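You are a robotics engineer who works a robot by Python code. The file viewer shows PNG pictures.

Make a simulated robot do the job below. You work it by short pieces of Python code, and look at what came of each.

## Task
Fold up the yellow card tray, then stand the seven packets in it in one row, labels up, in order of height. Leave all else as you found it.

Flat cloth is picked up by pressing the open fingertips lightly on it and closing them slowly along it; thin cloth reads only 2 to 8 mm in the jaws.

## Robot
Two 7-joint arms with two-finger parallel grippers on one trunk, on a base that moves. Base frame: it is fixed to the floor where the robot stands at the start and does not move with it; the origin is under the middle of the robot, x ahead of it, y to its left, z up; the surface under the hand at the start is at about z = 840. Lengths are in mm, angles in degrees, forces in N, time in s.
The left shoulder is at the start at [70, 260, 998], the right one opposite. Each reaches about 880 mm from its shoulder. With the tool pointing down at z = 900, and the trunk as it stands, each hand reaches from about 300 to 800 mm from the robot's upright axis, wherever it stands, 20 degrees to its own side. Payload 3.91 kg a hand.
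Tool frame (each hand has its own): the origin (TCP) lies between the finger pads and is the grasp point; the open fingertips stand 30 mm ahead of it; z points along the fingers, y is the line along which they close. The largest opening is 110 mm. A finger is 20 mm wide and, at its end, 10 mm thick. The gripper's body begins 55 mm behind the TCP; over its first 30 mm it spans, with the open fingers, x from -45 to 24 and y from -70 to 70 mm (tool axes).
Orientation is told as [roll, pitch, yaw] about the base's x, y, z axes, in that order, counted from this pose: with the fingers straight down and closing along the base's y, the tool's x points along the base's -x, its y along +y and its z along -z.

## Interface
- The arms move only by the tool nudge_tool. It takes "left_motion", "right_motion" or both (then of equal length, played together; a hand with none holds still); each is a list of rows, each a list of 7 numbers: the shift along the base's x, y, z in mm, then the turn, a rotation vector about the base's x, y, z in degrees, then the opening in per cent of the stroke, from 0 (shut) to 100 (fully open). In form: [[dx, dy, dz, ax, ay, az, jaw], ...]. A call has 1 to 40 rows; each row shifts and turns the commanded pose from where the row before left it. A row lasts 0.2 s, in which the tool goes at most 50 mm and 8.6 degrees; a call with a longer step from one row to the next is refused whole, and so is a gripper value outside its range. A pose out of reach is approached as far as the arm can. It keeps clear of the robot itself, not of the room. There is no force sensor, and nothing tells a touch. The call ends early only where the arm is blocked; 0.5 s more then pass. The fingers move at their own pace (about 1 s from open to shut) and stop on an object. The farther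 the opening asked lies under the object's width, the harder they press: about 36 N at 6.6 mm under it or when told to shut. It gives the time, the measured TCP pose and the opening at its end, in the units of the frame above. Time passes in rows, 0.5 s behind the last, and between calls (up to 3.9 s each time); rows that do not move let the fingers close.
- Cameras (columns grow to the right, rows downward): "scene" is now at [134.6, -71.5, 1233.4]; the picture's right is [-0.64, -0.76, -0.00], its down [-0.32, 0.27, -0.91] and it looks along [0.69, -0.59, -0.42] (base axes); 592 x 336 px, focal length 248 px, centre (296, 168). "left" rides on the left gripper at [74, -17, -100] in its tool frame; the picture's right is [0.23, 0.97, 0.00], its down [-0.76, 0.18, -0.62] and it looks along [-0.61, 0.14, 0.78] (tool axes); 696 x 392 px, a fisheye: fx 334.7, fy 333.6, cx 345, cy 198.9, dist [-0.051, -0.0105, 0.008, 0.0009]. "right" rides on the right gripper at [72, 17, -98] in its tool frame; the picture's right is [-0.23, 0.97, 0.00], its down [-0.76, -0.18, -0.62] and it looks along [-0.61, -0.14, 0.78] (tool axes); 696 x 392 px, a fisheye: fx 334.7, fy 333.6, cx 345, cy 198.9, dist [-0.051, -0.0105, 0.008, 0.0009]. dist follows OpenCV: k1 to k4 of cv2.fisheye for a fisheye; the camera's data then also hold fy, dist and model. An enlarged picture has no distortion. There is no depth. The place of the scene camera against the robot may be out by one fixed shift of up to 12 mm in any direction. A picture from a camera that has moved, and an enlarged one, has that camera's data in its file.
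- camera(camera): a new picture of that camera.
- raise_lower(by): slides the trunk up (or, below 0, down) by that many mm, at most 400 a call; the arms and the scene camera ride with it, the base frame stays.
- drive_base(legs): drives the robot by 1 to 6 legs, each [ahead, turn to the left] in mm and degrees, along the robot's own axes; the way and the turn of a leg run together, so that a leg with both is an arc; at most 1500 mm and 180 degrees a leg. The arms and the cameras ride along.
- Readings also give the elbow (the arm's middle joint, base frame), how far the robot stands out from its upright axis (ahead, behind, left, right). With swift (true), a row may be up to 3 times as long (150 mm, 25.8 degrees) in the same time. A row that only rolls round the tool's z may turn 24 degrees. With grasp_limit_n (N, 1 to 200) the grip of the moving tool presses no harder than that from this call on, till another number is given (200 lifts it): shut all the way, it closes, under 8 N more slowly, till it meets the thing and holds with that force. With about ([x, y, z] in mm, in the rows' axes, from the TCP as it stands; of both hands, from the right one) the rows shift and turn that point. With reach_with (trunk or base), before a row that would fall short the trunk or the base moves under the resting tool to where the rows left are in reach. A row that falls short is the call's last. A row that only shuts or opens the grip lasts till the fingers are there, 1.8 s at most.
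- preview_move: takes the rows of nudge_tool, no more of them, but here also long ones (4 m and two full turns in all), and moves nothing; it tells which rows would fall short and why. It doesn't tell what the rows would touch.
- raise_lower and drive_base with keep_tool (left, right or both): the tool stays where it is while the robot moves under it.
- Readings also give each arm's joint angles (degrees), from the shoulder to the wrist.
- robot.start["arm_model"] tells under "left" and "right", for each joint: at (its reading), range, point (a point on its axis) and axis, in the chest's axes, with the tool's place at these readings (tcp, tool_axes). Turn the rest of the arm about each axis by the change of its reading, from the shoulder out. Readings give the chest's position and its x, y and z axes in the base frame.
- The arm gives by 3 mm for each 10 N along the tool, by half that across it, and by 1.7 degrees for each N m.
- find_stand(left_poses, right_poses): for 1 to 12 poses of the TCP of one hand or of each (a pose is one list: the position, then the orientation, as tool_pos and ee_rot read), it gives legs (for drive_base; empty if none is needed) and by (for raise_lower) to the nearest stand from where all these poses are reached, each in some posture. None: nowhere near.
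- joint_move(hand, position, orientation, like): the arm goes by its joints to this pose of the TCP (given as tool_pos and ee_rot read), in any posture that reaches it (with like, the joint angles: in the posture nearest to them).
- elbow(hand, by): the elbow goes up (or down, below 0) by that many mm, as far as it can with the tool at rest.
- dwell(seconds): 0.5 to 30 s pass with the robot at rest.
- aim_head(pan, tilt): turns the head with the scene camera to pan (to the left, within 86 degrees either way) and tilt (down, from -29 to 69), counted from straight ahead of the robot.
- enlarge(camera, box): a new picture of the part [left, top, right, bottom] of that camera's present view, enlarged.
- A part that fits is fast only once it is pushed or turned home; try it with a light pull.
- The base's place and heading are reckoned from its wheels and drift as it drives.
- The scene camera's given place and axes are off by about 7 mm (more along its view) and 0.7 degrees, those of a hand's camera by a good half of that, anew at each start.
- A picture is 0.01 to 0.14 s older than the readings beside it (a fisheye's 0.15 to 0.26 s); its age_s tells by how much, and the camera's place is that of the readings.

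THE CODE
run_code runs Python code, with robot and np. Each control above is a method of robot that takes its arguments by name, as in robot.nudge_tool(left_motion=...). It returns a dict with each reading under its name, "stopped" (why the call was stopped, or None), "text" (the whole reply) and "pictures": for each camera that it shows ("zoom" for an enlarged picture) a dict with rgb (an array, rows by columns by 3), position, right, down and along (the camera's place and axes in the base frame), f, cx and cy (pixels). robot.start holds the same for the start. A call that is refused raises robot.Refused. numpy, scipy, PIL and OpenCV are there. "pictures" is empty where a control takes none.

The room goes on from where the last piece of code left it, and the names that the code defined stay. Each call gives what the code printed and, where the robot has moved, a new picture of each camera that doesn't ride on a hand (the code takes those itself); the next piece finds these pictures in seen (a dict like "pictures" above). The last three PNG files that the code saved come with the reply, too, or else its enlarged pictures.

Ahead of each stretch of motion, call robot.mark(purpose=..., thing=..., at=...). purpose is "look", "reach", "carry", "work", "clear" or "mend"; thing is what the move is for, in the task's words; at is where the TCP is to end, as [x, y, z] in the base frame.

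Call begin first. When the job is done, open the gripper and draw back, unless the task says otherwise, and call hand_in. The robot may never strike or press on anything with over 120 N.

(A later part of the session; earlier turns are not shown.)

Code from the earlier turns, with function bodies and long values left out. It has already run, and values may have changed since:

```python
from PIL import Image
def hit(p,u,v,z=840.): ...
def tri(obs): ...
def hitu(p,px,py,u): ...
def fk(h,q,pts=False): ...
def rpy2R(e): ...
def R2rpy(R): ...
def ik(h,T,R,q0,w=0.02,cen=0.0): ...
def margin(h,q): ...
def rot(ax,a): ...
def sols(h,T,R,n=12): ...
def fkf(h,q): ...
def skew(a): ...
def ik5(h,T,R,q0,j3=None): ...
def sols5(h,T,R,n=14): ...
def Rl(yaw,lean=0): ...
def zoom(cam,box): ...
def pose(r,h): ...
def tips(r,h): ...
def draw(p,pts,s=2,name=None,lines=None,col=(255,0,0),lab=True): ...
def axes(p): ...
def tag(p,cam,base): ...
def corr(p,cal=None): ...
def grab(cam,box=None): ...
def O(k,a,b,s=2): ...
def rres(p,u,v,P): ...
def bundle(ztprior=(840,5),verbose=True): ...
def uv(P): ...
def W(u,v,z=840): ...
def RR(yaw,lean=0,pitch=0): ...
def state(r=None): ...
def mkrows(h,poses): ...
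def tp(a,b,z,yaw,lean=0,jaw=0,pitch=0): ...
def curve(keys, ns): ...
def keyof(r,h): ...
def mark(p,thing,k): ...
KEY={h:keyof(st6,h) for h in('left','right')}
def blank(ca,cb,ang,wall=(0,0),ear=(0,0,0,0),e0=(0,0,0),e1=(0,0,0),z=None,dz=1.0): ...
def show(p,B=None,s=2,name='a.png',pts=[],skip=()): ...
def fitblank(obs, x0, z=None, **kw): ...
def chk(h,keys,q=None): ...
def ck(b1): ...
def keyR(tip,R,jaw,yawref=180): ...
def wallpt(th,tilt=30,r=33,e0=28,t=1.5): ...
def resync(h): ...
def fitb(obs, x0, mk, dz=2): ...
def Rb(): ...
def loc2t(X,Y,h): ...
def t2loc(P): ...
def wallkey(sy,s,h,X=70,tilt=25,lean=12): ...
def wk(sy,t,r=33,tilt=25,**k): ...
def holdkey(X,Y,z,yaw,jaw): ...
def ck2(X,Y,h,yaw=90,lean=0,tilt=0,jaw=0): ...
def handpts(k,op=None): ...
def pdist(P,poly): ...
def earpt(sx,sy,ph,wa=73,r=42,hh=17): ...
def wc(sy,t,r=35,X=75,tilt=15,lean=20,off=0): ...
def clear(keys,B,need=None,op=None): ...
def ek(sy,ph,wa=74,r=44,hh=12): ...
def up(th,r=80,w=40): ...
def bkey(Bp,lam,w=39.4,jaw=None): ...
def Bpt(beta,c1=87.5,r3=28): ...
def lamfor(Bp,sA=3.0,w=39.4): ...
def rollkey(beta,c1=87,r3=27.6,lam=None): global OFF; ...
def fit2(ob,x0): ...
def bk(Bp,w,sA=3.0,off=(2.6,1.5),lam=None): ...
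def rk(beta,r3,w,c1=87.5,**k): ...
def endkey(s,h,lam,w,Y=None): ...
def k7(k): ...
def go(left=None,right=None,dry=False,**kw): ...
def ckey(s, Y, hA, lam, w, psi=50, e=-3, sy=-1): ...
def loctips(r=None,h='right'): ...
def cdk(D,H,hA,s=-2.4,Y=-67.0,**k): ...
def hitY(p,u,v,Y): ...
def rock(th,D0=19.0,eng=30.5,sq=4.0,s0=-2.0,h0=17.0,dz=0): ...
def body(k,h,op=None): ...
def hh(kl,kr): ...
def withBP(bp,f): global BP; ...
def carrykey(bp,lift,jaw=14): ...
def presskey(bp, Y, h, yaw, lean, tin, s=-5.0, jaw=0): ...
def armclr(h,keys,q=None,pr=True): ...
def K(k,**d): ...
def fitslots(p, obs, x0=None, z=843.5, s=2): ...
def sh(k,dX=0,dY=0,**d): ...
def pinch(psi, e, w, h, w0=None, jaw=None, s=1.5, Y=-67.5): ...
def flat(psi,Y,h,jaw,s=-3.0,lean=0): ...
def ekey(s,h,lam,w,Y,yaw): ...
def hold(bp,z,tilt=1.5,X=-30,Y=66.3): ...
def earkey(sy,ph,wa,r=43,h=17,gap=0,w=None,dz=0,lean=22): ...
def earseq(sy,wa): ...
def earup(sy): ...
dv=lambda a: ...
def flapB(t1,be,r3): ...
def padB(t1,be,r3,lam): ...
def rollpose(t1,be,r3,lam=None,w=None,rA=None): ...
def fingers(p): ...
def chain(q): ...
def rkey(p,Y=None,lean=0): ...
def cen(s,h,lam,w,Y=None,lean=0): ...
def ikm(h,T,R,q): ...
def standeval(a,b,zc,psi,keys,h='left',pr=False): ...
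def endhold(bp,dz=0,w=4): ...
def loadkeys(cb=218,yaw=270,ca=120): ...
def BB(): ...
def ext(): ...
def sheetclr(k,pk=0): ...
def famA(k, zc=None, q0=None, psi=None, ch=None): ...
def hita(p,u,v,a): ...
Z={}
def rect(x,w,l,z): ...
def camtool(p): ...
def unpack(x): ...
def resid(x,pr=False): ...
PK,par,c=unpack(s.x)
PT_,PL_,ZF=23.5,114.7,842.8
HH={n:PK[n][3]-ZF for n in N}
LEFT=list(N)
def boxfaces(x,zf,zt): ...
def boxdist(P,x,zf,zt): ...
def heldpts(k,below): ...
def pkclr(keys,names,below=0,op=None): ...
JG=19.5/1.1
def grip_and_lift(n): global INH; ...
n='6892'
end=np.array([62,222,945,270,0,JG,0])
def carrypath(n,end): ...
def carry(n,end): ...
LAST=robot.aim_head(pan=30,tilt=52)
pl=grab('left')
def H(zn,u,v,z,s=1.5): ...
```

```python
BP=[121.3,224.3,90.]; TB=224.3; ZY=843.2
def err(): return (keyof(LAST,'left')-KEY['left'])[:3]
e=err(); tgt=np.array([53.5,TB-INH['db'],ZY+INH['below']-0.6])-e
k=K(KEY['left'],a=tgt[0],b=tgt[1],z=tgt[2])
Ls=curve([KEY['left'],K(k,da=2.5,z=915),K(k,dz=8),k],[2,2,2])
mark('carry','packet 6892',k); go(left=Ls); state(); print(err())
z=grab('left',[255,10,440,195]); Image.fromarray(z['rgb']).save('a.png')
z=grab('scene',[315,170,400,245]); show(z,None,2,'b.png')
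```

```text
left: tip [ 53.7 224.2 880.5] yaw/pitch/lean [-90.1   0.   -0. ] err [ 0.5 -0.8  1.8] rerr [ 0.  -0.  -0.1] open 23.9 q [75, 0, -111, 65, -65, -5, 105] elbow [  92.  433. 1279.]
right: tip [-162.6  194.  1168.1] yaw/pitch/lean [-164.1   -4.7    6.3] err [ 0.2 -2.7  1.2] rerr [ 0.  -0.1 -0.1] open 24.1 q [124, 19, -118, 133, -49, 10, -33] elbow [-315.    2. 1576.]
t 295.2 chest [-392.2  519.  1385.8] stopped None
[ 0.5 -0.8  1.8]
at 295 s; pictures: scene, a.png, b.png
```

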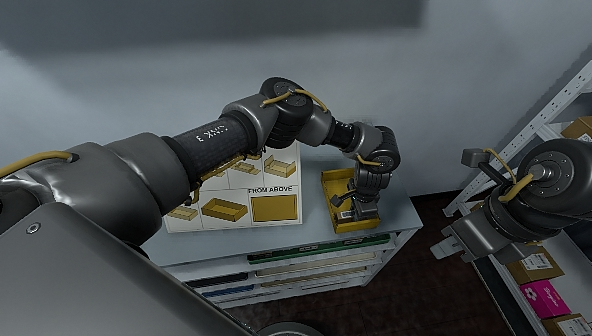

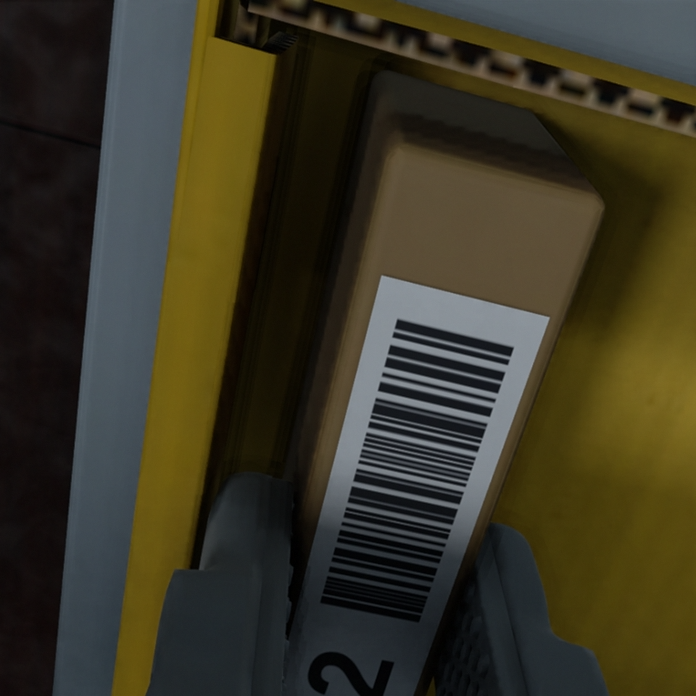

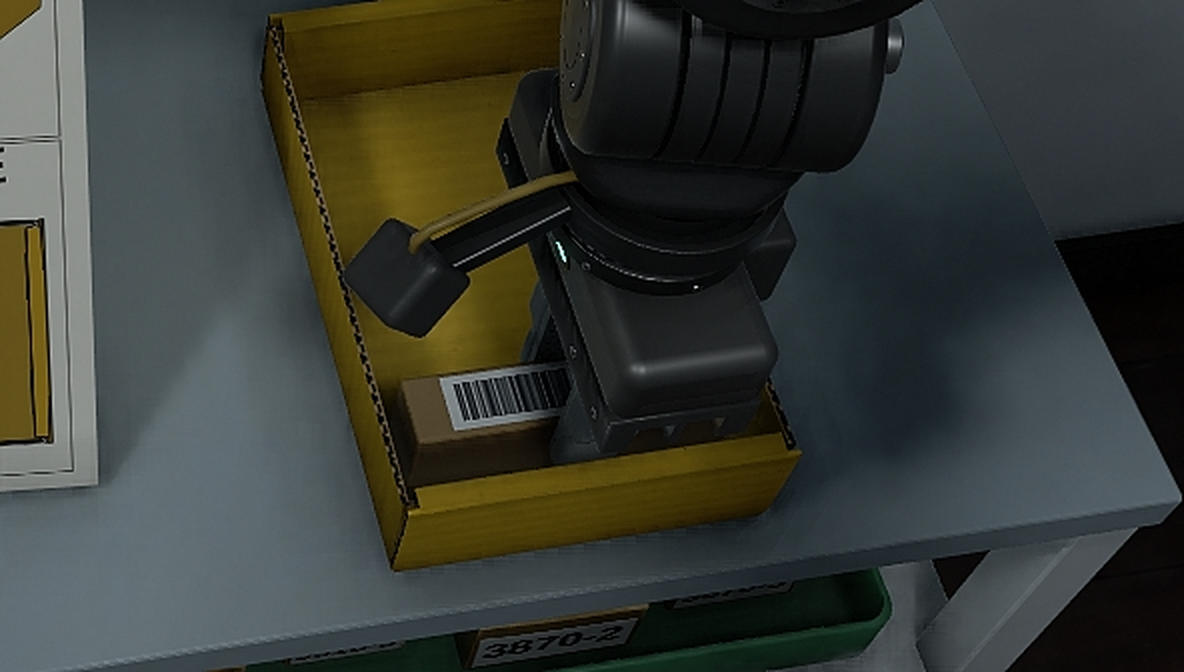

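```python
PLACED={}
def release_fetch(n,depth=8.8,op=32,lean=0,offs=(1.3,-1.8,0.4),relop=28.5,zup=None):
    k=KEY['left'].copy(); ko=K(k,jaw=relop/1.1); j=op/1.1
    x=PK[n]; g=np.array([x[0]+offs[0],x[1]+offs[1],x[3]-depth+offs[2],270+x[2],lean,j,0])
    up_=K(ko,dz=30); zr=max([PK[m][3] for m in LEFT if PK[m][0]<x[0]+1])+26
    way=[ko,up_,np.array([55,450,1005,270,-4,j,10]),np.array([54,660,1010,270,-8,j,14]),np.array([68,850,1015,270,-8,j,12])]; ns=[2,7,5,5]
    if x[0]>200: way.append(np.array([0.5*x[0]+35,952,max(zr,1000),270,lean/2-1,j,3])); ns.append(5)
    za=max([PK[m][3] for m in LEFT if -75<PK[m][0]-x[0]<1]); za=za+14 if za>x[3] else x[3]+22
    way+=[K(g,z=za),K(g,dz=7),g]; ns+=[5,max(2,int((za-g[2])/22)+1),1]
    Ls=curve(way,ns)
    for q in Ls: q[5]=ko[5] if q[2]<k[2]+25 and q[1]<400 else j
    Ls=[ko,ko]+Ls; sc=[sheetclr(q) for q in Ls]; pc=pkclr(Ls,LEFT); print('sheet',min(sc),'packets',pc[-14:],'rows',len(Ls)); assert min(sc)>=35 and min(pc)>=3
    return Ls
def run_fetch(n,Ls):
    mark('clear','packet',Ls[3]); 
    mark('reach','packet '+n,Ls[-1]); go(left=Ls); state(); print('tips below top',(PK[n][3]-keyof(LAST,'left')[2]).round(1),'off',(keyof(LAST,'left')[:2]-PK[n][:2]).round(1))
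    z=grab('left',[270,40,440,210]); show(z,{'t':boxfaces(PK[n],ZF,PK[n][3])[0]},1,'a.png')
    z=grab('scene',[315,165,400,245]); show(z,None,2,'b.png')
PLACED['6892']=keyof(LAST,'left')[0]
n='4051'; Ls=release_fetch(n); run_fetch(n,Ls)
```

```text
sheet 58 packets [168, 130, 97, 71, 53, 46, 37, 27, 20, 14, 12, 9, 3, 3] rows 31
left: tip [138.4 969.6 899.2] yaw/pitch/lean [-90.1   0.2  -0.1] err [-0.3 -0.6  0.3] rerr [-0.1  0.2 -0.1] open 31.7 q [80, 105, -130, 95, -40, -1, 27] elbow [  -3. 1017. 1378.]
right: tip [-162.4  194.3 1168.1] yaw/pitch/lean [-164.1   -4.7    6.2] err [ 0.3 -2.3  1.2] rerr [-0.1 -0.1 -0.1] open 24.1 q [124, 19, -118, 133, -49, 11, -33] elbow [-315.    4. 1577.]
t 302.4 chest [-392.6  519.  1384. ] stopped None
tips below top 8.1 off [ 0.9 -2.4]
at 302 s; pictures: scene, a.png, b.png
```

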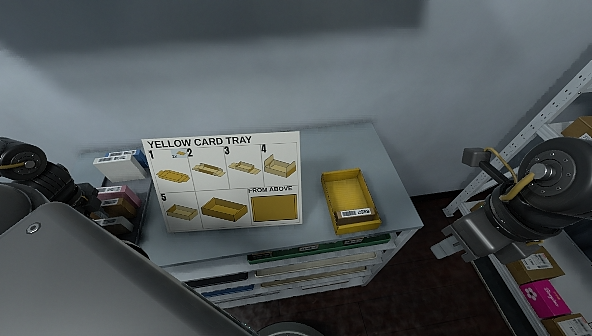

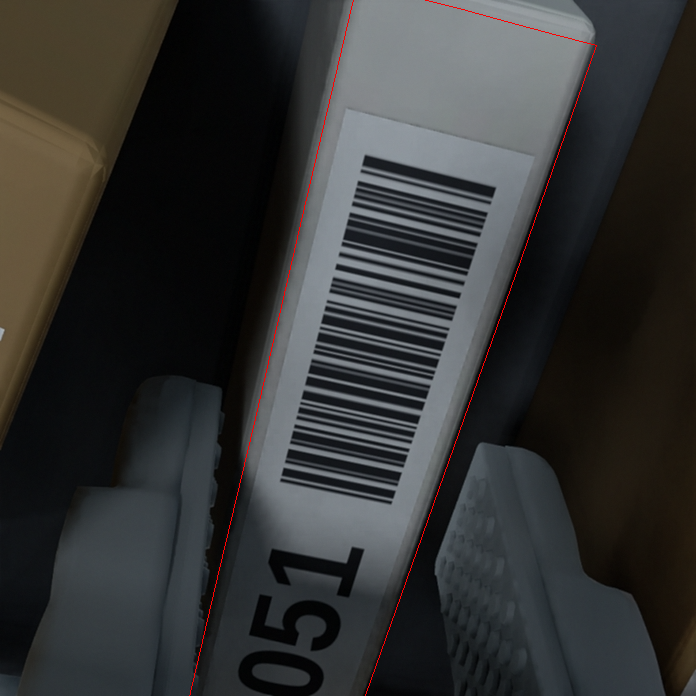

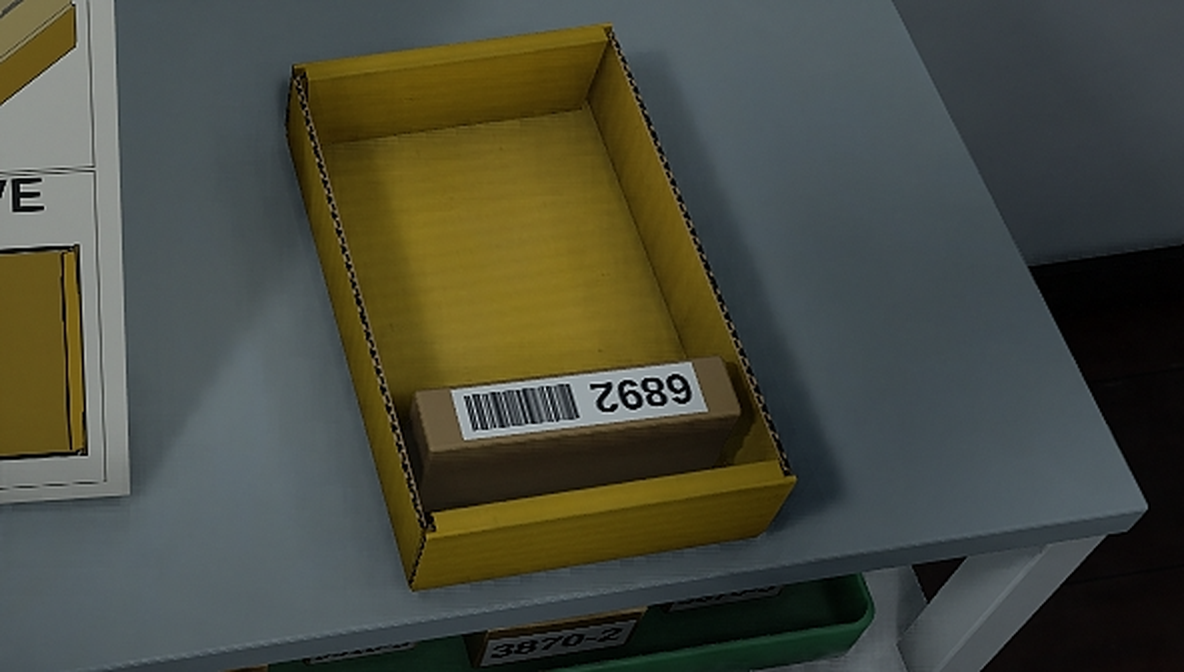

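```python
def grip(n,depth=9.0):
    global INH
    kk=keyof(LAST,'left'); k=K(KEY['left'],dz=PK[n][3]-depth-kk[2],da=PK[n][0]-kk[0]) 
    mark('reach','packet '+n,k); go(left=[k,K(k,jaw=JG),K(k,jaw=JG)]); kk=keyof(LAST,'left')
    INH=dict(below=kk[2]-ZF,db=PK[n][1]-kk[1],op=LAST['left_opening']); print(n,'gripped',kk.round(1),INH); LEFT.remove(n)
grip(n)
z=grab('left',[305,110,425,230]); T,R=pose(LAST,'left'); o=LAST['left_opening']/2+0.4
show(z,None,1.8,'a.png',pts=[T+R@np.array([x,sg*o,30-d]) for sg,x in((1,10),(-1,10)) for d in(0,5,9,15)])
```

```text
4051 gripped [139.7 970.8 899.6 -90.1  -0.1  21.8   0.1] {'below': np.float64(56.800091385133214), 'db': np.float64(1.2463301511130567), 'op': 24.0}
at 304 s; pictures: scene, a.png
```

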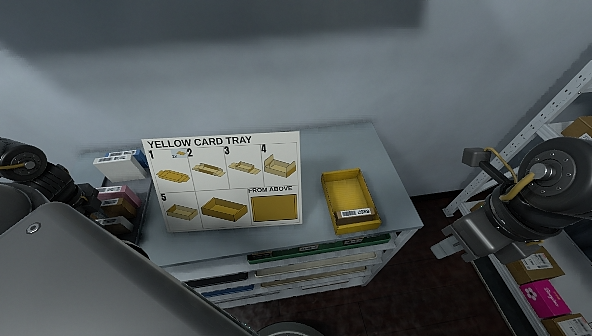

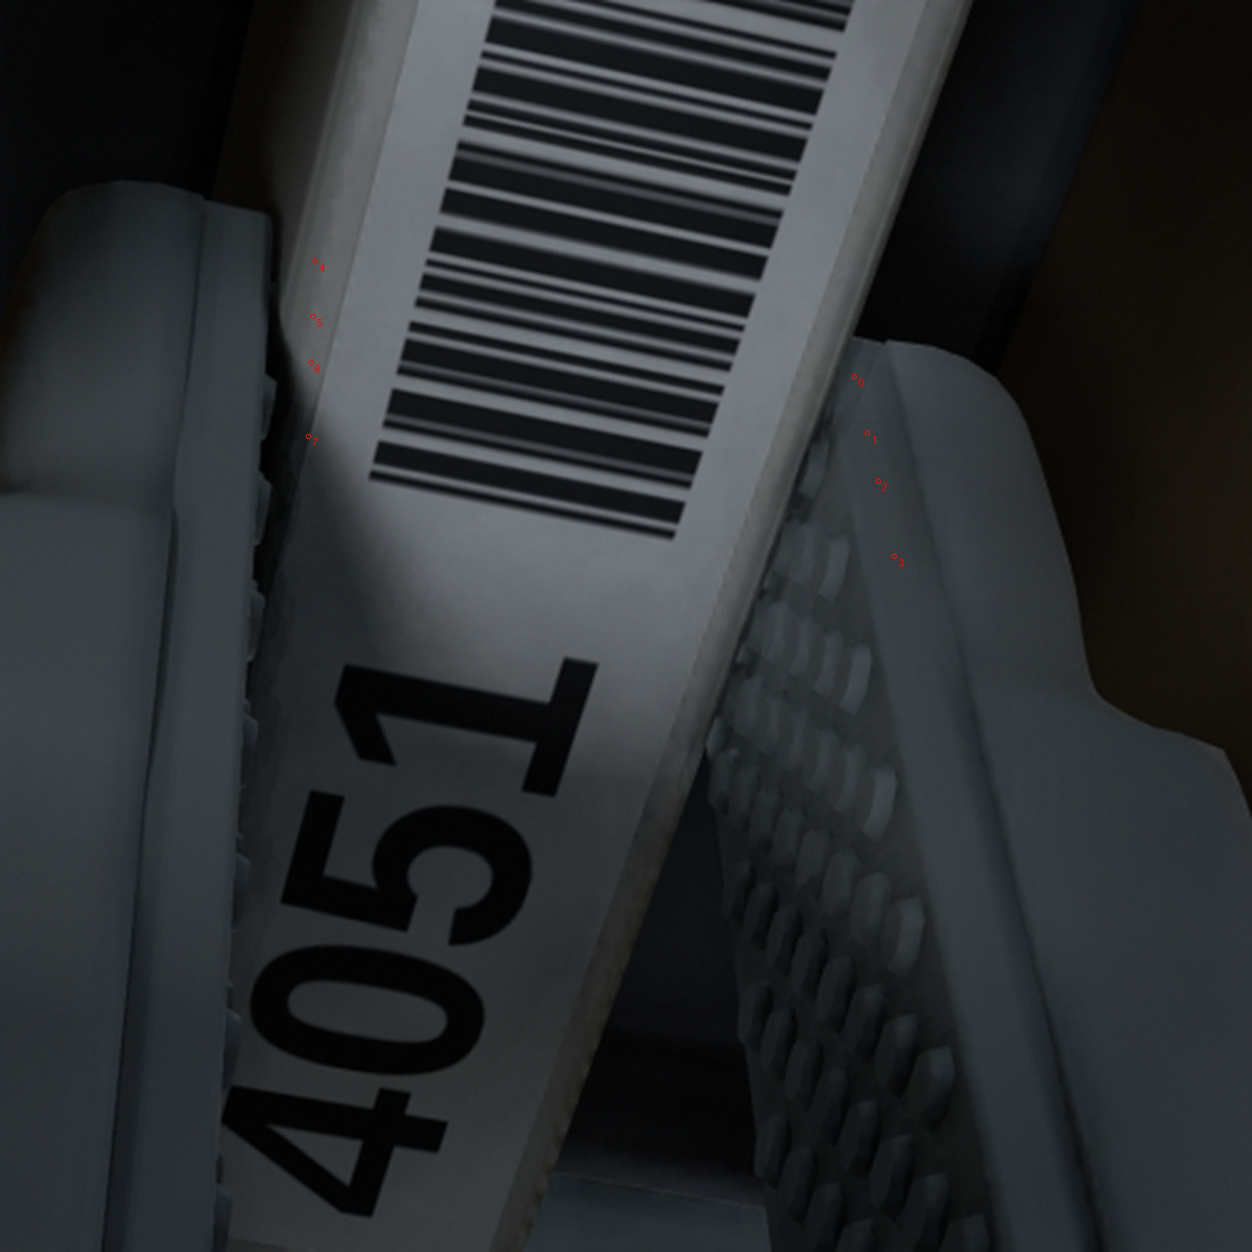

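```python
n='4051'
def hover(n,a): 
    top=max([ZY+HH[m] for m in PLACED]+[892]); return np.array([a,TB-INH['db'],max(top+14+INH['below'],945),270,0,JG,0])
def carrypath(n,end):
    k=KEY['left'].copy(); bel=INH['below']
    near=[PK[m][3] for m in LEFT if PK[m][0]<k[0]]; zt=max(near+[870])+bel+26; zt=max(zt,1005)
    zn=max([PK[m][3] for m in LEFT if abs(PK[m][0]-k[0])<70]+[860])+bel+6
    way=[k,K(k,dz=8),K(k,z=max(min(zn,zt-10),k[2]+40))]; ns=[1,max(2,int(np.ceil((way[2][2]-k[2]-8)/32)))]
    if k[0]>200: way.append(np.array([0.45*k[0]+0.55*75,950,zt+3,270,-2,JG,4])); ns.append(int(np.ceil((k[0]-way[-1][0])/38))+1)
    ex=max(0,bel-55)*0.6
    way+=[np.array([68,850,max(zt+2,1015+ex),270,-8,JG,12]),np.array([54,660,1010+ex,270,-8,JG,14]),np.array([55,450,max(1005+ex,end[2]),270,-4,JG,10]),end]; ns+=[5,5,5,7]
    return curve(way,ns)
def carry(n,end):
    Ls=carrypath(n,end); sc=[sheetclr(k,INH['below']) for k in Ls]; pc=pkclr(Ls,LEFT,INH['below'],23)
    tc=[round(min([boxdist(heldpts(k,INH['below']),np.array([PLACED[m],TB,0]),ZY,ZY+HH[m]) for m in PLACED])) for k in Ls[-7:]]
    print('sheet',min(sc),'packets',pc[:16],'placed',tc); assert min(sc)>=35 and min(pc)>=4 and min(tc)>=9
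    mark('carry','packet '+n,Ls[-1]); go(left=Ls); state(); print(err())
def looktray(n):
    z=grab('left',[235,0,455,220]); Z['H']=z
    M={m:boxfaces([PLACED[m],TB,0],ZY,ZY+HH[m])[0] for m in PLACED}; T,R=pose(LAST,'left')
    M['held']=T+np.array([(x+INH['db'],y,30+INH['below']-HH[n]) for x,y in((57.3,-11.75),(57.3,11.75),(-57.3,11.75),(-57.3,-11.75))])@R.T
    show(z,M,1.5,'a.png'); z=grab('scene',[310,150,410,245]); show(z,None,2,'b.png')
carry(n,hover(n,85)); looktray(n)
```

```text
sheet 45 packets [12, 12, 17, 17, 18, 16, 18, 19, 19, 26, 52, 87, 123, 162, 201, 242] placed [89, 61, 43, 37, 30, 22, 16]
left: tip [ 85.6 223.5 968.7] yaw/pitch/lean [-90.2  -0.2   0.1] err [0.5 0.4 1. ] rerr [ 0.1 -0.2 -0.2] open 24.0 q [85, 4, -108, 72, -71, 1, 107] elbow [ 115.  441. 1346.]
right: tip [-162.3  194.6 1168.3] yaw/pitch/lean [-164.1   -4.7    6.2] err [ 0.4 -2.1  1.4] rerr [-0.1 -0.1 -0.1] open 24.1 q [124, 19, -118, 133, -49, 10, -33] elbow [-316.    2. 1577.]
t 309.7 chest [-392.6  519.6 1385.7] stopped None
[0.6 0.5 1. ]
at 310 s; pictures: scene, a.png, b.png
```

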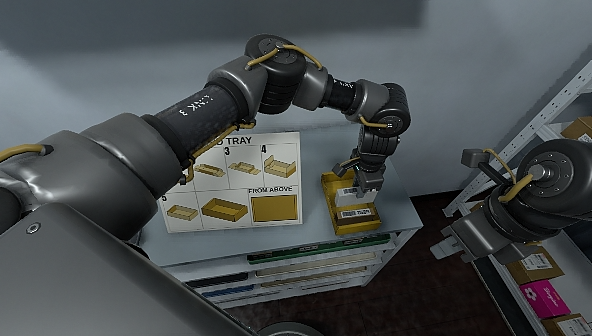

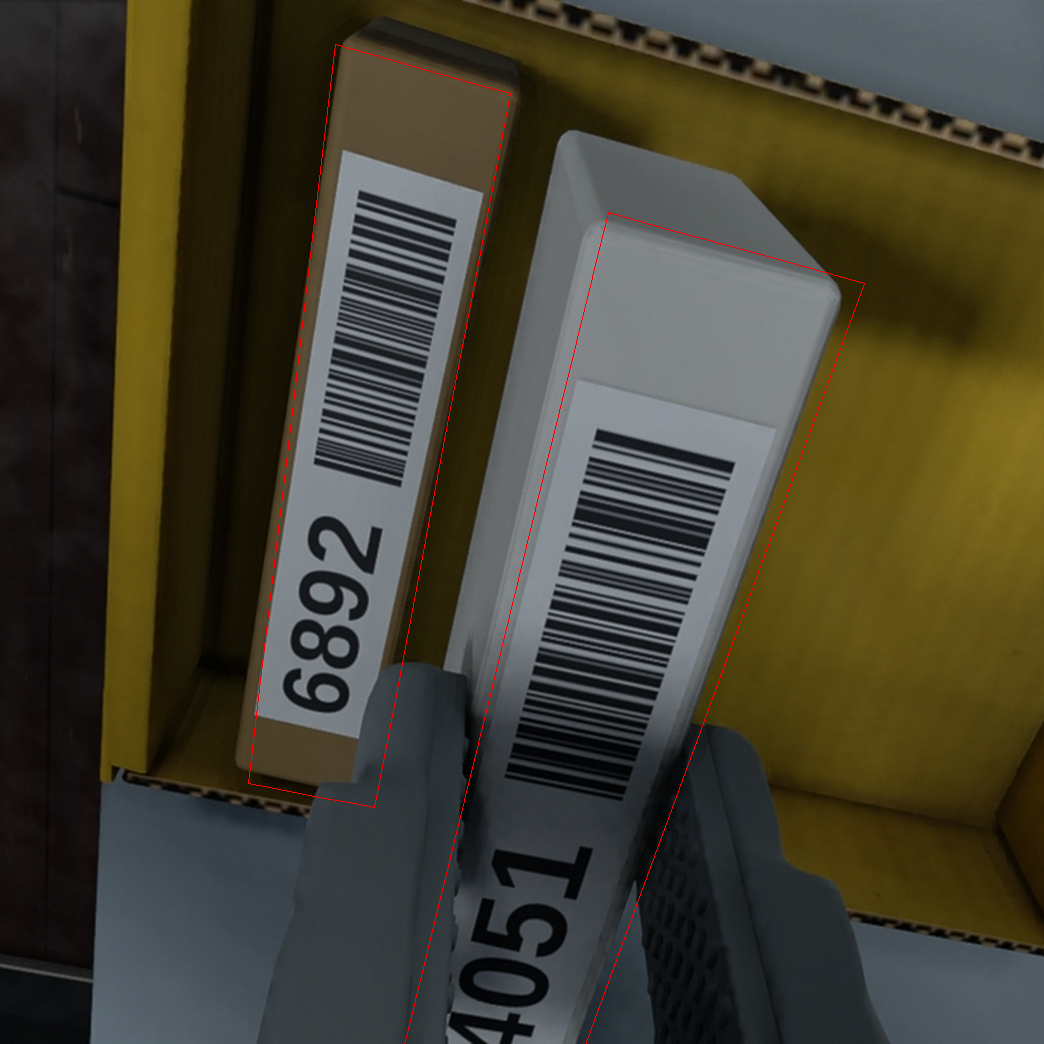

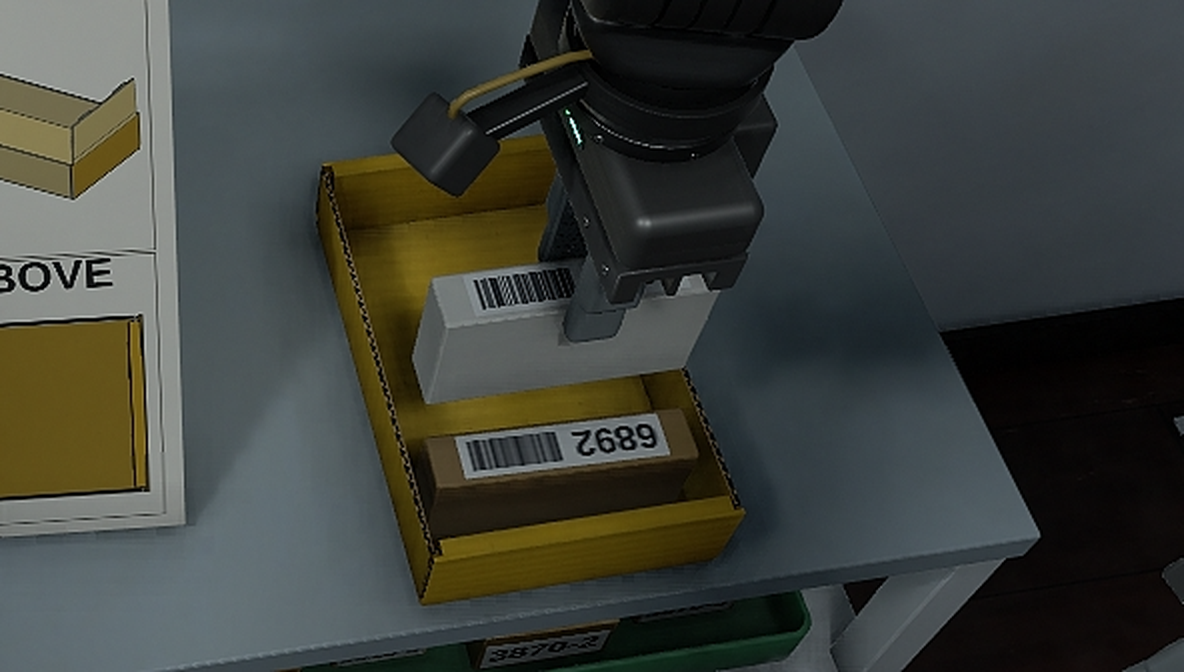

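```python
rc=robot.camera(camera='left'); print([k for k in rc.keys()]); p=rc['pictures']['left']
T,R=pose(LAST,'left'); print(R.T@(np.array(p['position'])-T), R.T@(np.array(Z['H']['position'])-T))
if 'left_tool_pos' in rc:
    T2,R2=pose(rc,'left'); print(uv(T2),uv(T),R2.T@(np.array(p['position'])-T2)); print(rc['time_s'])
print(p.get('age_s'))
```

```text
['stopped', 'text', 'taken', 'pictures']
[  71.2  -18.  -100. ] [  71.2  -18.  -100. ]
0.204
at 310 s; pictures: none, as the robot has not moved
```

```python
zt=keyof(LAST,'left')[2]; top=zt-INH['below']+HH[n]
print('held label',H('H',577,379,top),H('H',777,429,top),'bottom',H('H',564,126,zt-INH['below']),H('H',739,173,zt-INH['below']))
print('P1 label',H('H',343,150,ZY+HH['6892']),H('H',484,193,ZY+HH['6892']),H('H',256,715,ZY+HH['6892']))
print('near wall top',H('H',180,10,891.8),H('H',146,765,891.8),'left wall',H('H',600,50,889.3),'right wall',H('H',200,783,889.3), keyof(LAST,'left').round(1))
```

```text
held label [ 74.8 268.4 976.4] [ 94.4 268.4 976.4] bottom [ 72.5 281.2 911.9] [ 95.5 281.3 911.9]
P1 label [ 44.7 270.2 896.9] [ 64.5 269.6 896.9] [ 41.9 181.3 896.9]
near wall top [ 21.1 280.3 891.8] [ 22.5 163.3 891.8] left wall [ 76.3 288.6 889.3] right wall [ 32.3 160.  889.3] [ 85.6 223.5 968.7 -90.2   0.1  21.8  -0.2]
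at 310 s; pictures: none, as the robot has not moved
```

```python
Z['U1']=grab('left',[225,0,345,180]); show(Z['U1'],BB(),1.5,'a.png')
Z['U2']=grab('left',[440,50,580,230]); show(Z['U2'],BB(),1.5,'b.png')
z=grab('scene',[322,205,392,240]); show(z,None,2,'c.png')
```

```text
at 310 s; pictures: a.png, b.png, c.png
```

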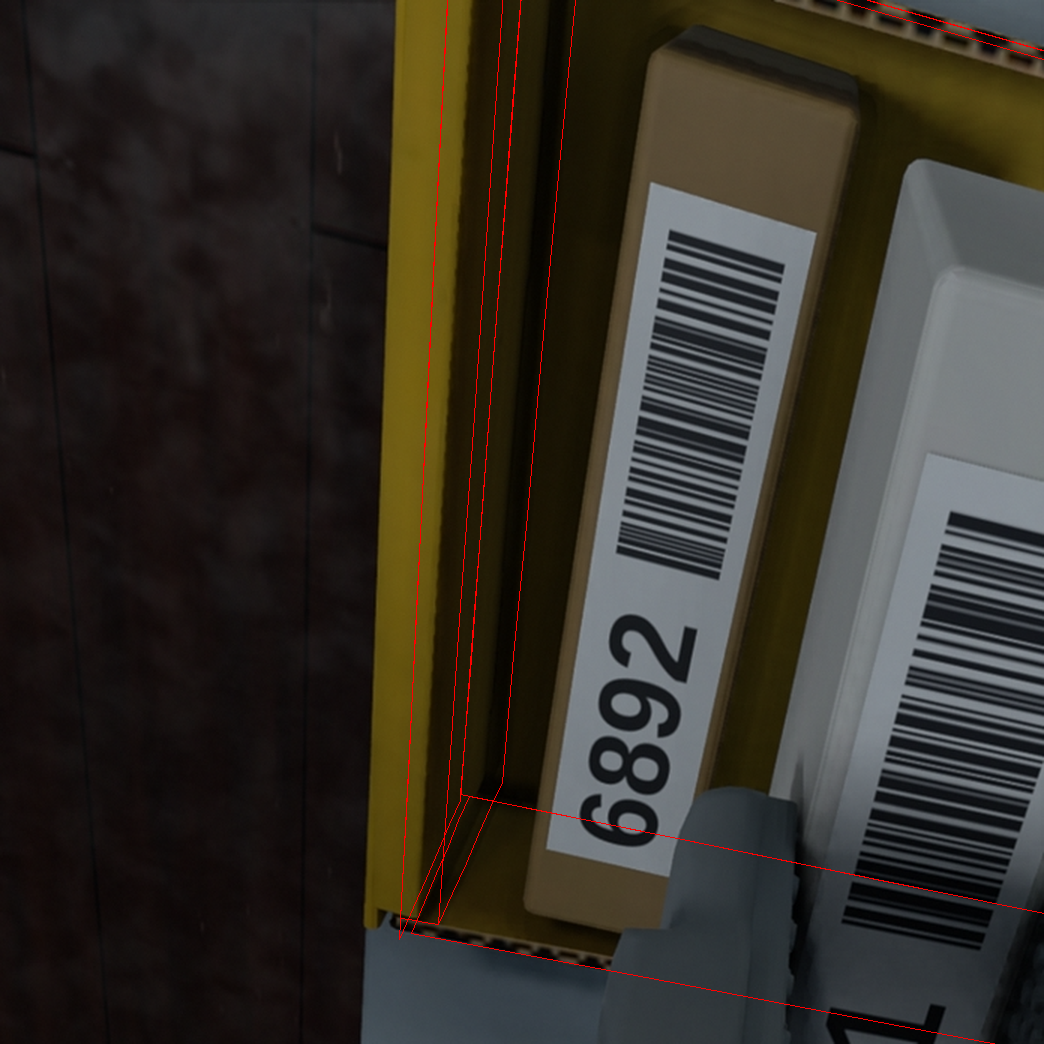

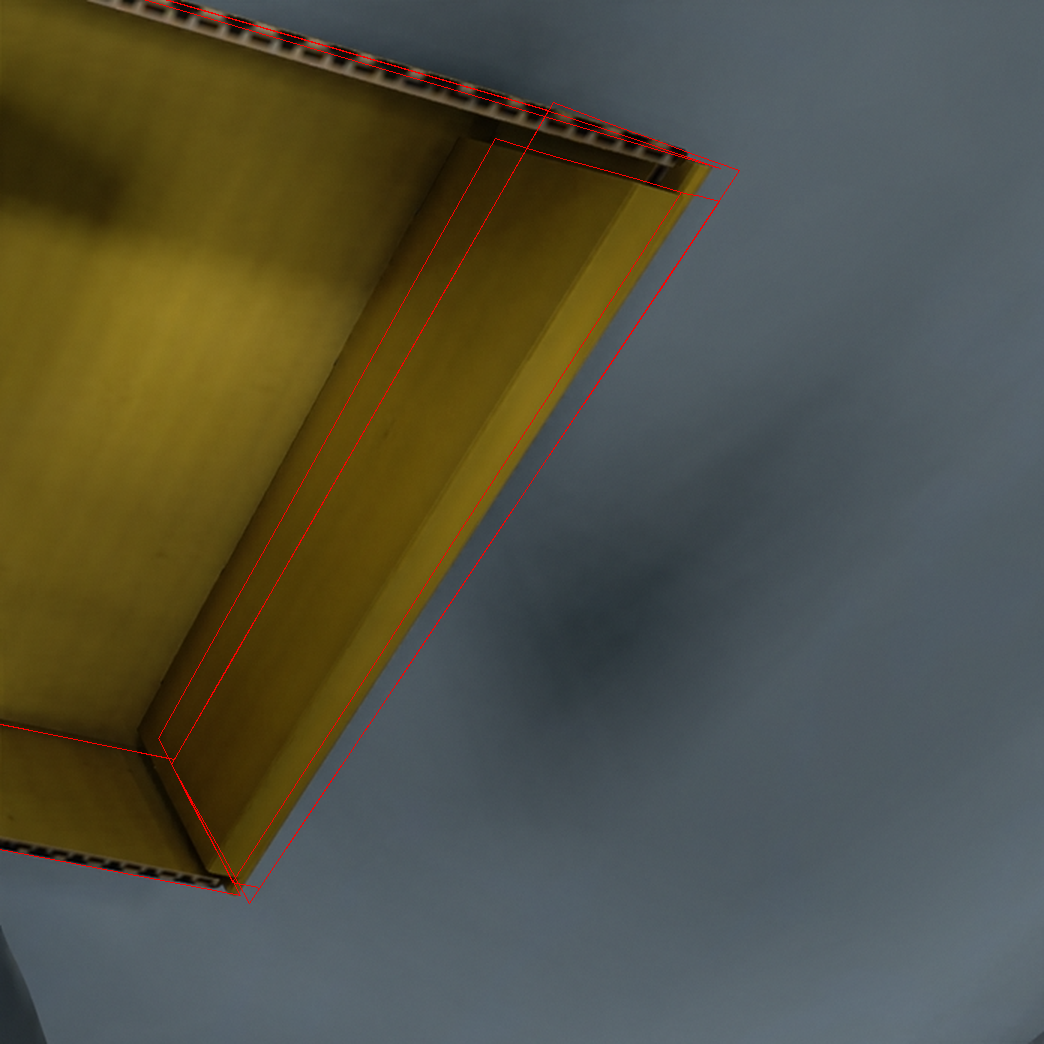

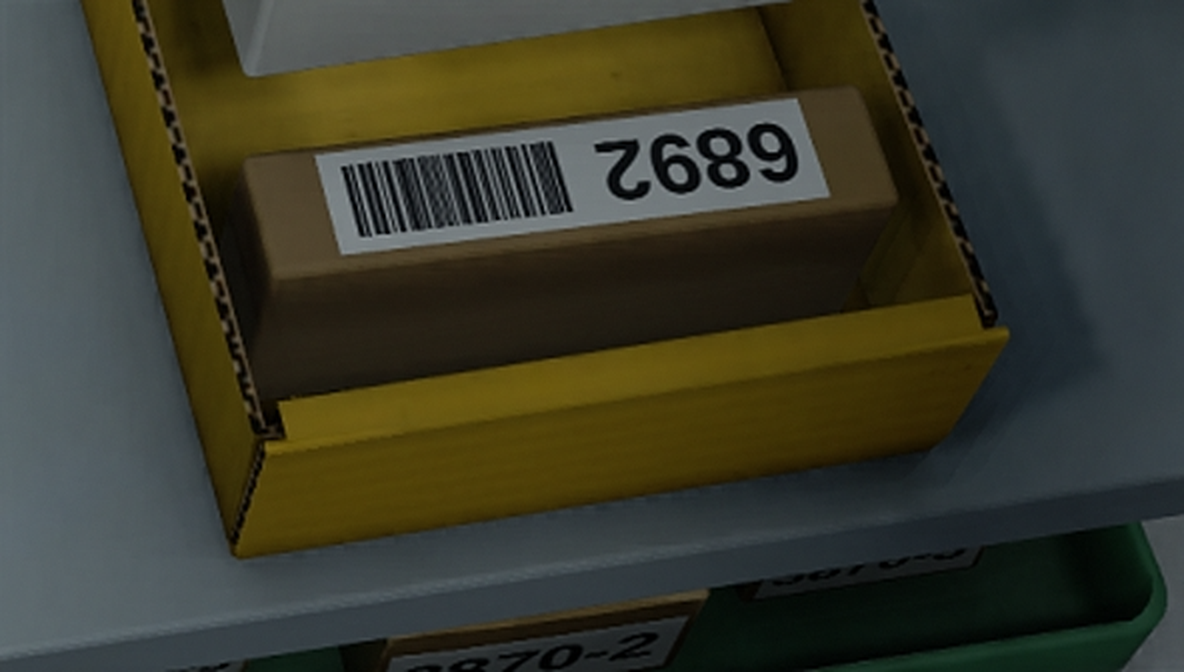

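```python
print('table edge',H('U1',362,1000,840.6),'near foot',H('U1',545,100,843.2),H('U1',492,770,843.2),'far foot',H('U2',468,138,843.2),H('U2',137,735,843.2))
e=err(); zf=ZY+INH['below']
def atk(a,z,b=None): return K(KEY['left'],a=a-e[0],b=(TB-INH['db'] if b is None else b)-e[1],z=z-e[2])
Ls=curve([KEY['left'],atk(85,935),atk(84,zf+8),atk(81,zf+1.6),atk(76,zf+1.2),atk(71,zf+1.2)],[2,2,1,1,2])
mark('carry','packet 4051',Ls[-1]); go(left=Ls); state(); print(err())
Z['U1']=grab('left',[180,0,400,200]); show(Z['U1'],BB(),1.5,'a.png')
z=grab('scene',[315,185,400,245]); show(z,None,2,'b.png')
```

```text
table edge [  2.8 105.5 840.6] near foot [ 24.3 269.1 843.2] [ 25.2 164.5 843.2] far foot [211.9 283.9 843.2] [211.4 162.4 843.2]
left: tip [ 71.3 221.9 901.2] yaw/pitch/lean [-90.2  -0.2   0.2] err [ 0.8 -0.8  1. ] rerr [ 0.2 -0.2 -0.2] open 24.0 q [79, 1, -113, 66, -65, -1, 105] elbow [  99.  433. 1298.]
right: tip [-162.5  194.  1168.1] yaw/pitch/lean [-164.1   -4.7    6.3] err [ 0.3 -2.7  1.2] rerr [ 0.  -0.1 -0.1] open 24.1 q [124, 19, -118, 133, -49, 10, -33] elbow [-317.    2. 1578.]
t 311.7 chest [-393.1  518.2 1385.9] stopped None
[ 0.9 -0.7  1. ]
at 312 s; pictures: scene, a.png, b.png
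```

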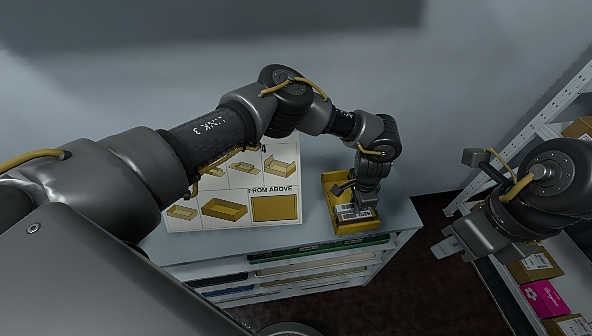

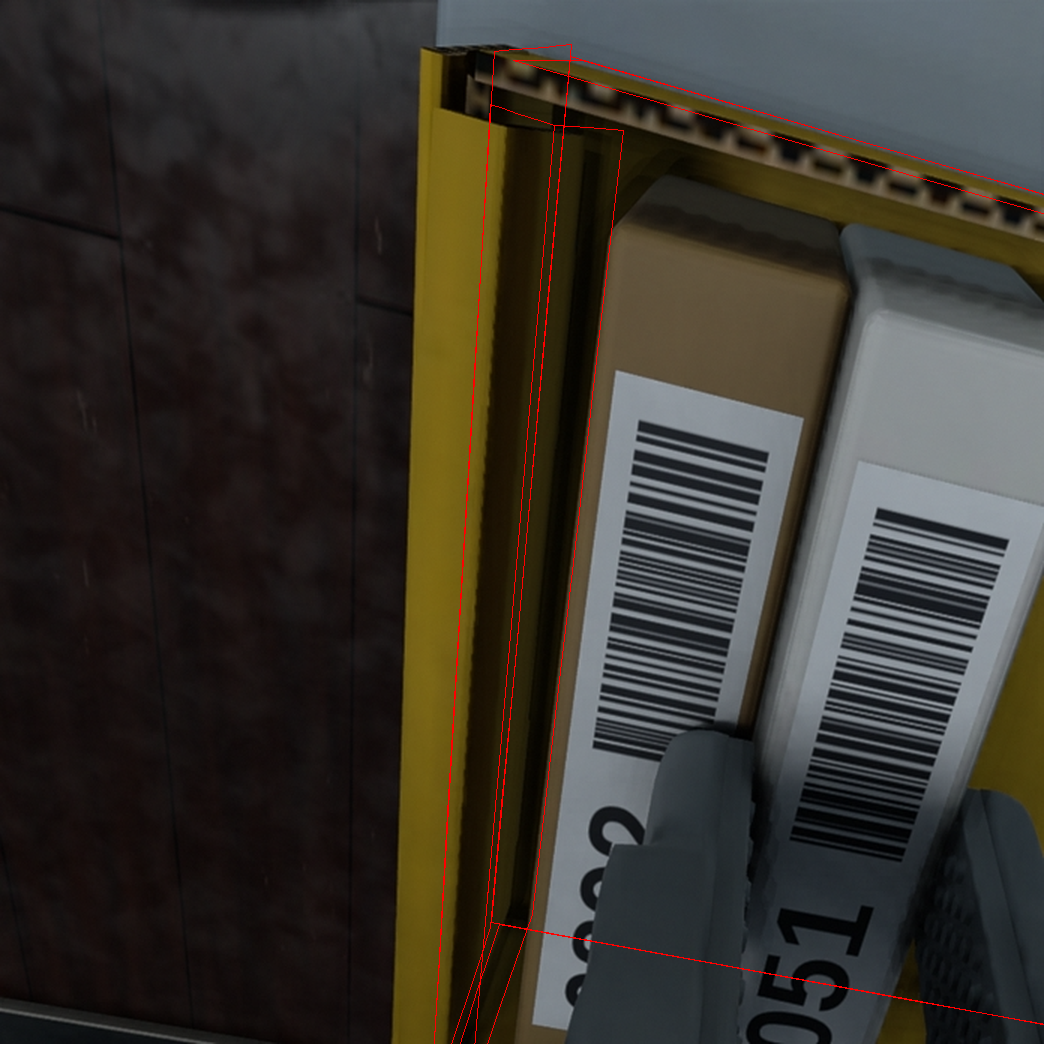

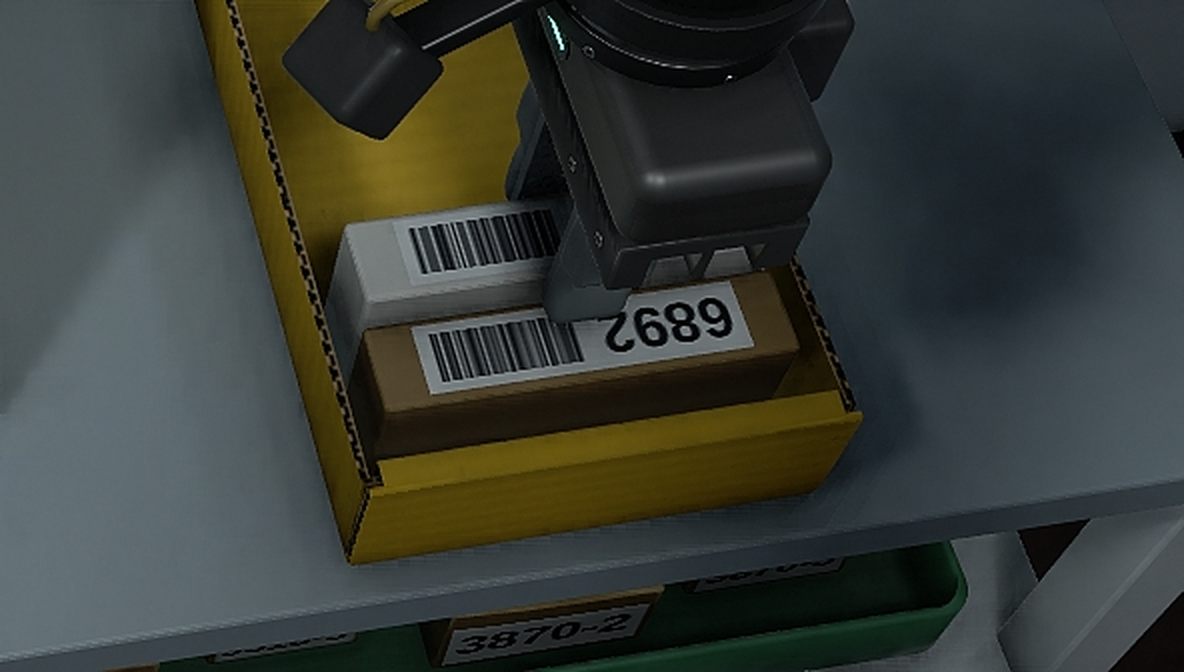

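```python
t1=ZY+HH['6892']
print('wall top',H('U1',505,127,891.8),H('U1',450,1030,891.8),'foot',H('U1',588,160,843.2),H('U1',515,905,843.2),'P1 label',H('U1',616,370,t1),H('U1',804,418,t1),H('U1',532,1025,t1),'P2',H('U1',858,461,t1+12.2))
```

```text
wall top [ 21.2 286.4 891.8] [ 22.1 173.6 891.8] foot [ 23.2 280.8 843.2] [ 23.9 163.5 843.2] P1 label [ 34.6 269.4 896.9] [ 54.  269.4 896.9] [ 34.4 181.7 896.9] P2 [ 59.2 269.6 909.1]
at 312 s; pictures: none, as the robot has not moved
```

```python
e=err()
Ls=[atk(67.5,zf+1.1,222.5),atk(64.4,zf+0.9,222.8),atk(64.4,zf-0.6,222.8)]
mark('carry','packet 4051',Ls[-1]); go(left=Ls); state(); print(err())
Z['U1']=grab('left',[180,0,420,200]); show(Z['U1'],None,1.5,'b.png')
PLACED['4051']=keyof(LAST,'left')[0]; PLACED['6892']=PLACED['4051']-24
n='8786'
for ln in(0,10,20):
    Ls=release_fetch(n,lean=ln,depth=8.8 if ln==0 else 7)
    try: go(left=Ls,dry=True)
    except Exception as ex: print(ex)
```

```text
left: tip [ 64.  222.7 899.7] yaw/pitch/lean [-90.2  -0.2   0.2] err [ 0.4 -1.   1.3] rerr [ 0.2 -0.2 -0.2] open 24.0 q [78, 1, -112, 67, -65, -2, 106] elbow [  96.  432. 1296.]
right: tip [-162.4  193.9 1168.1] yaw/pitch/lean [-164.1   -4.7    6.3] err [ 0.3 -2.8  1.2] rerr [ 0.  -0.1 -0.1] open 24.1 q [124, 19, -118, 133, -49, 10, -33] elbow [-317.    2. 1578.]
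t 312.7 chest [-393.   518.2 1385.9] stopped None
[ 0.5 -0.9  1.3]
sheet 59 packets [57, 53, 62, 61, 59, 56, 38, 32, 24, 21, 16, 13, 3, 3] rows 35
left rows 35 max step 44.4 max turn 3.0
every row is in reach
sheet 59 packets [57, 53, 63, 61, 59, 55, 37, 30, 22, 20, 16, 13, 3, 3] rows 35
left rows 35 max step 44.4 max turn 3.9
every row is in reach
sheet 59 packets [57, 53, 63, 61, 58, 54, 35, 29, 20, 19, 16, 11, 3, 3] rows 35
left rows 35 max step 44.4 max turn 5.0
every row is in reach
at 313 s; pictures: scene, b.png
```

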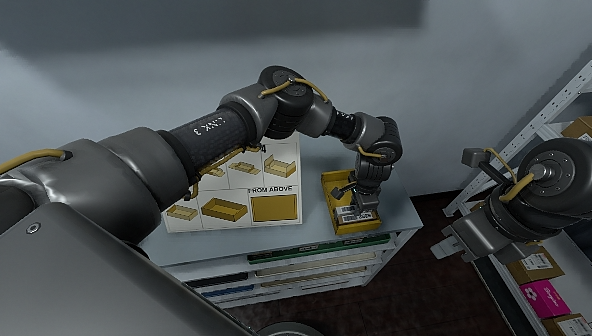

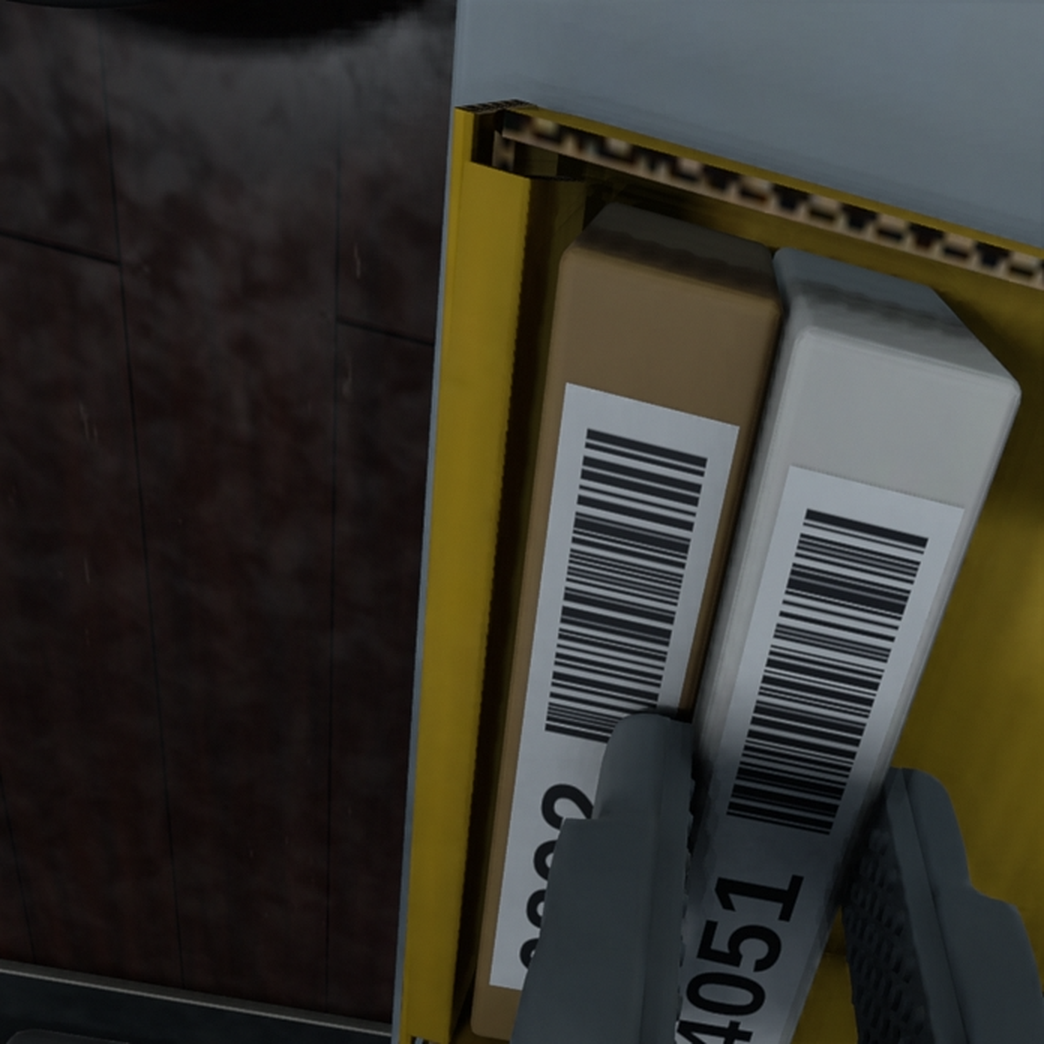

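```python
n='8786'; Ls=release_fetch(n,op=35,offs=(3.0,-1.5,0),relop=29); run_fetch(n,Ls)
```

```text
sheet 59 packets [57, 53, 61, 61, 59, 55, 38, 32, 24, 21, 16, 13, 3, 3] rows 35
Traceback (most recent call last):
  File "code158", line 2, in <module>
    n='8786'; Ls=release_fetch(n,op=35,offs=(3.0,-1.5,0),relop=29); run_fetch(n,Ls)
                                                                    ~~~~~~~~~^^^^^^
  File "code149", line 17, in run_fetch
    mark('reach','packet '+n,Ls[-1]); go(left=Ls); state(); print('tips below top',(PK[n][3]-keyof(LAST,'left')[2]).round(1),'off',(keyof(LAST,'left')[:2]-PK[n][:2]).round(1))
                                      ~~^^^^^^^^^
  File "code64", line 13, in go
    return _go2(out.get('left'),out.get('right'),dry,**kw)
  File "code44", line 11, in go
    if 'every row is in reach' not in t: raise RuntimeError(t)
                                         ^^^^^^^^^^^^^^^^^^^^^
RuntimeError: left hand would fall short: row 35 (row 35: joint 3 at its end (1 is at the shoulder); short by 7.0 mm and 0.0 degrees; the last pose is in reach with the trunk moved by -50.0 mm; with reach_with the robot looks for a place from which the rows are in reach)
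at 313 s; pictures: scene
```

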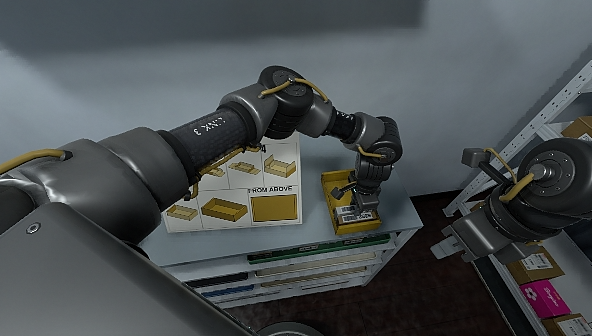

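```python
def grip(n,depth=9.0,bias=1.3):
    global INH
    kk=keyof(LAST,'left'); k=K(KEY['left'],dz=PK[n][3]-depth-kk[2],da=PK[n][0]+bias-kk[0]) 
    mark('reach','packet '+n,k); go(left=[K(k,jaw=JG),K(k,jaw=JG)] if np.abs(k-KEY['left'])[:3].max()<1.3 else [k,K(k,jaw=JG),K(k,jaw=JG)]); kk=keyof(LAST,'left')
    T,R=pose(LAST,'left'); x=np.array([kk[0]-(PK[n][1]-kk[1])*np.tan(np.radians(PK[n][2])),PK[n][1],PK[n][2]])
    t=np.radians(x[2]); ea=np.array([np.cos(t),np.sin(t)]); eb=np.array([-np.sin(t),np.cos(t)])
    P=np.array([W(*(x[:2]+u*ea+v*eb),z) for v in np.linspace(-57.3,57.3,9) for u in(-11.75,11.75) for z in np.linspace(ZF,PK[n][3],6)])
    INH=dict(below=kk[2]-ZF,db=(PK[n][1]-kk[1])/np.cos(t),op=LAST['left_opening'],lean=KEY['left'][4],pts=(P-T)@R); print(n,'gripped',kk.round(1),{a:b for a,b in INH.items() if a!='pts'}); LEFT.remove(n)
def heldpts(k,below=None):
    T,R,_=tp(*k); return T+INH['pts']@R.T
def hover(n,a): 
    top=max([ZY+HH[m] for m in PLACED]+[892]); return np.array([a,TB-INH['db'],max(top+14+INH['below'],945),270,INH['lean'],JG,0])
n='8786'; Ls=release_fetch(n,op=35,offs=(3.0,-5,0),relop=29,lean=8,depth=7.6); run_fetch(n,Ls)
```

```text
sheet 59 packets [57, 53, 62, 61, 59, 54, 37, 31, 23, 20, 16, 12, 3, 3] rows 35
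left: tip [400.1 968.4 910.3] yaw/pitch/lean [-89.8   0.    8. ] err [ 0.8  1.4 -0.4] rerr [-0.  0. -0.] open 35.1 q [60, 57, -144, 13, -30, 54, 40] elbow [ 155.  806. 1252.]
right: tip [-162.1  195.2 1169.2] yaw/pitch/lean [-164.1   -4.7    6.2] err [ 0.6 -1.5  2.3] rerr [-0.1 -0.1 -0.1] open 24.1 q [124, 19, -118, 133, -49, 11, -33] elbow [-317.    2. 1578.]
t 320.7 chest [-393.2  519.7 1384.8] stopped None
tips below top 8.0 off [ 3.8 -3.6]
at 321 s; pictures: scene, a.png, b.png
```

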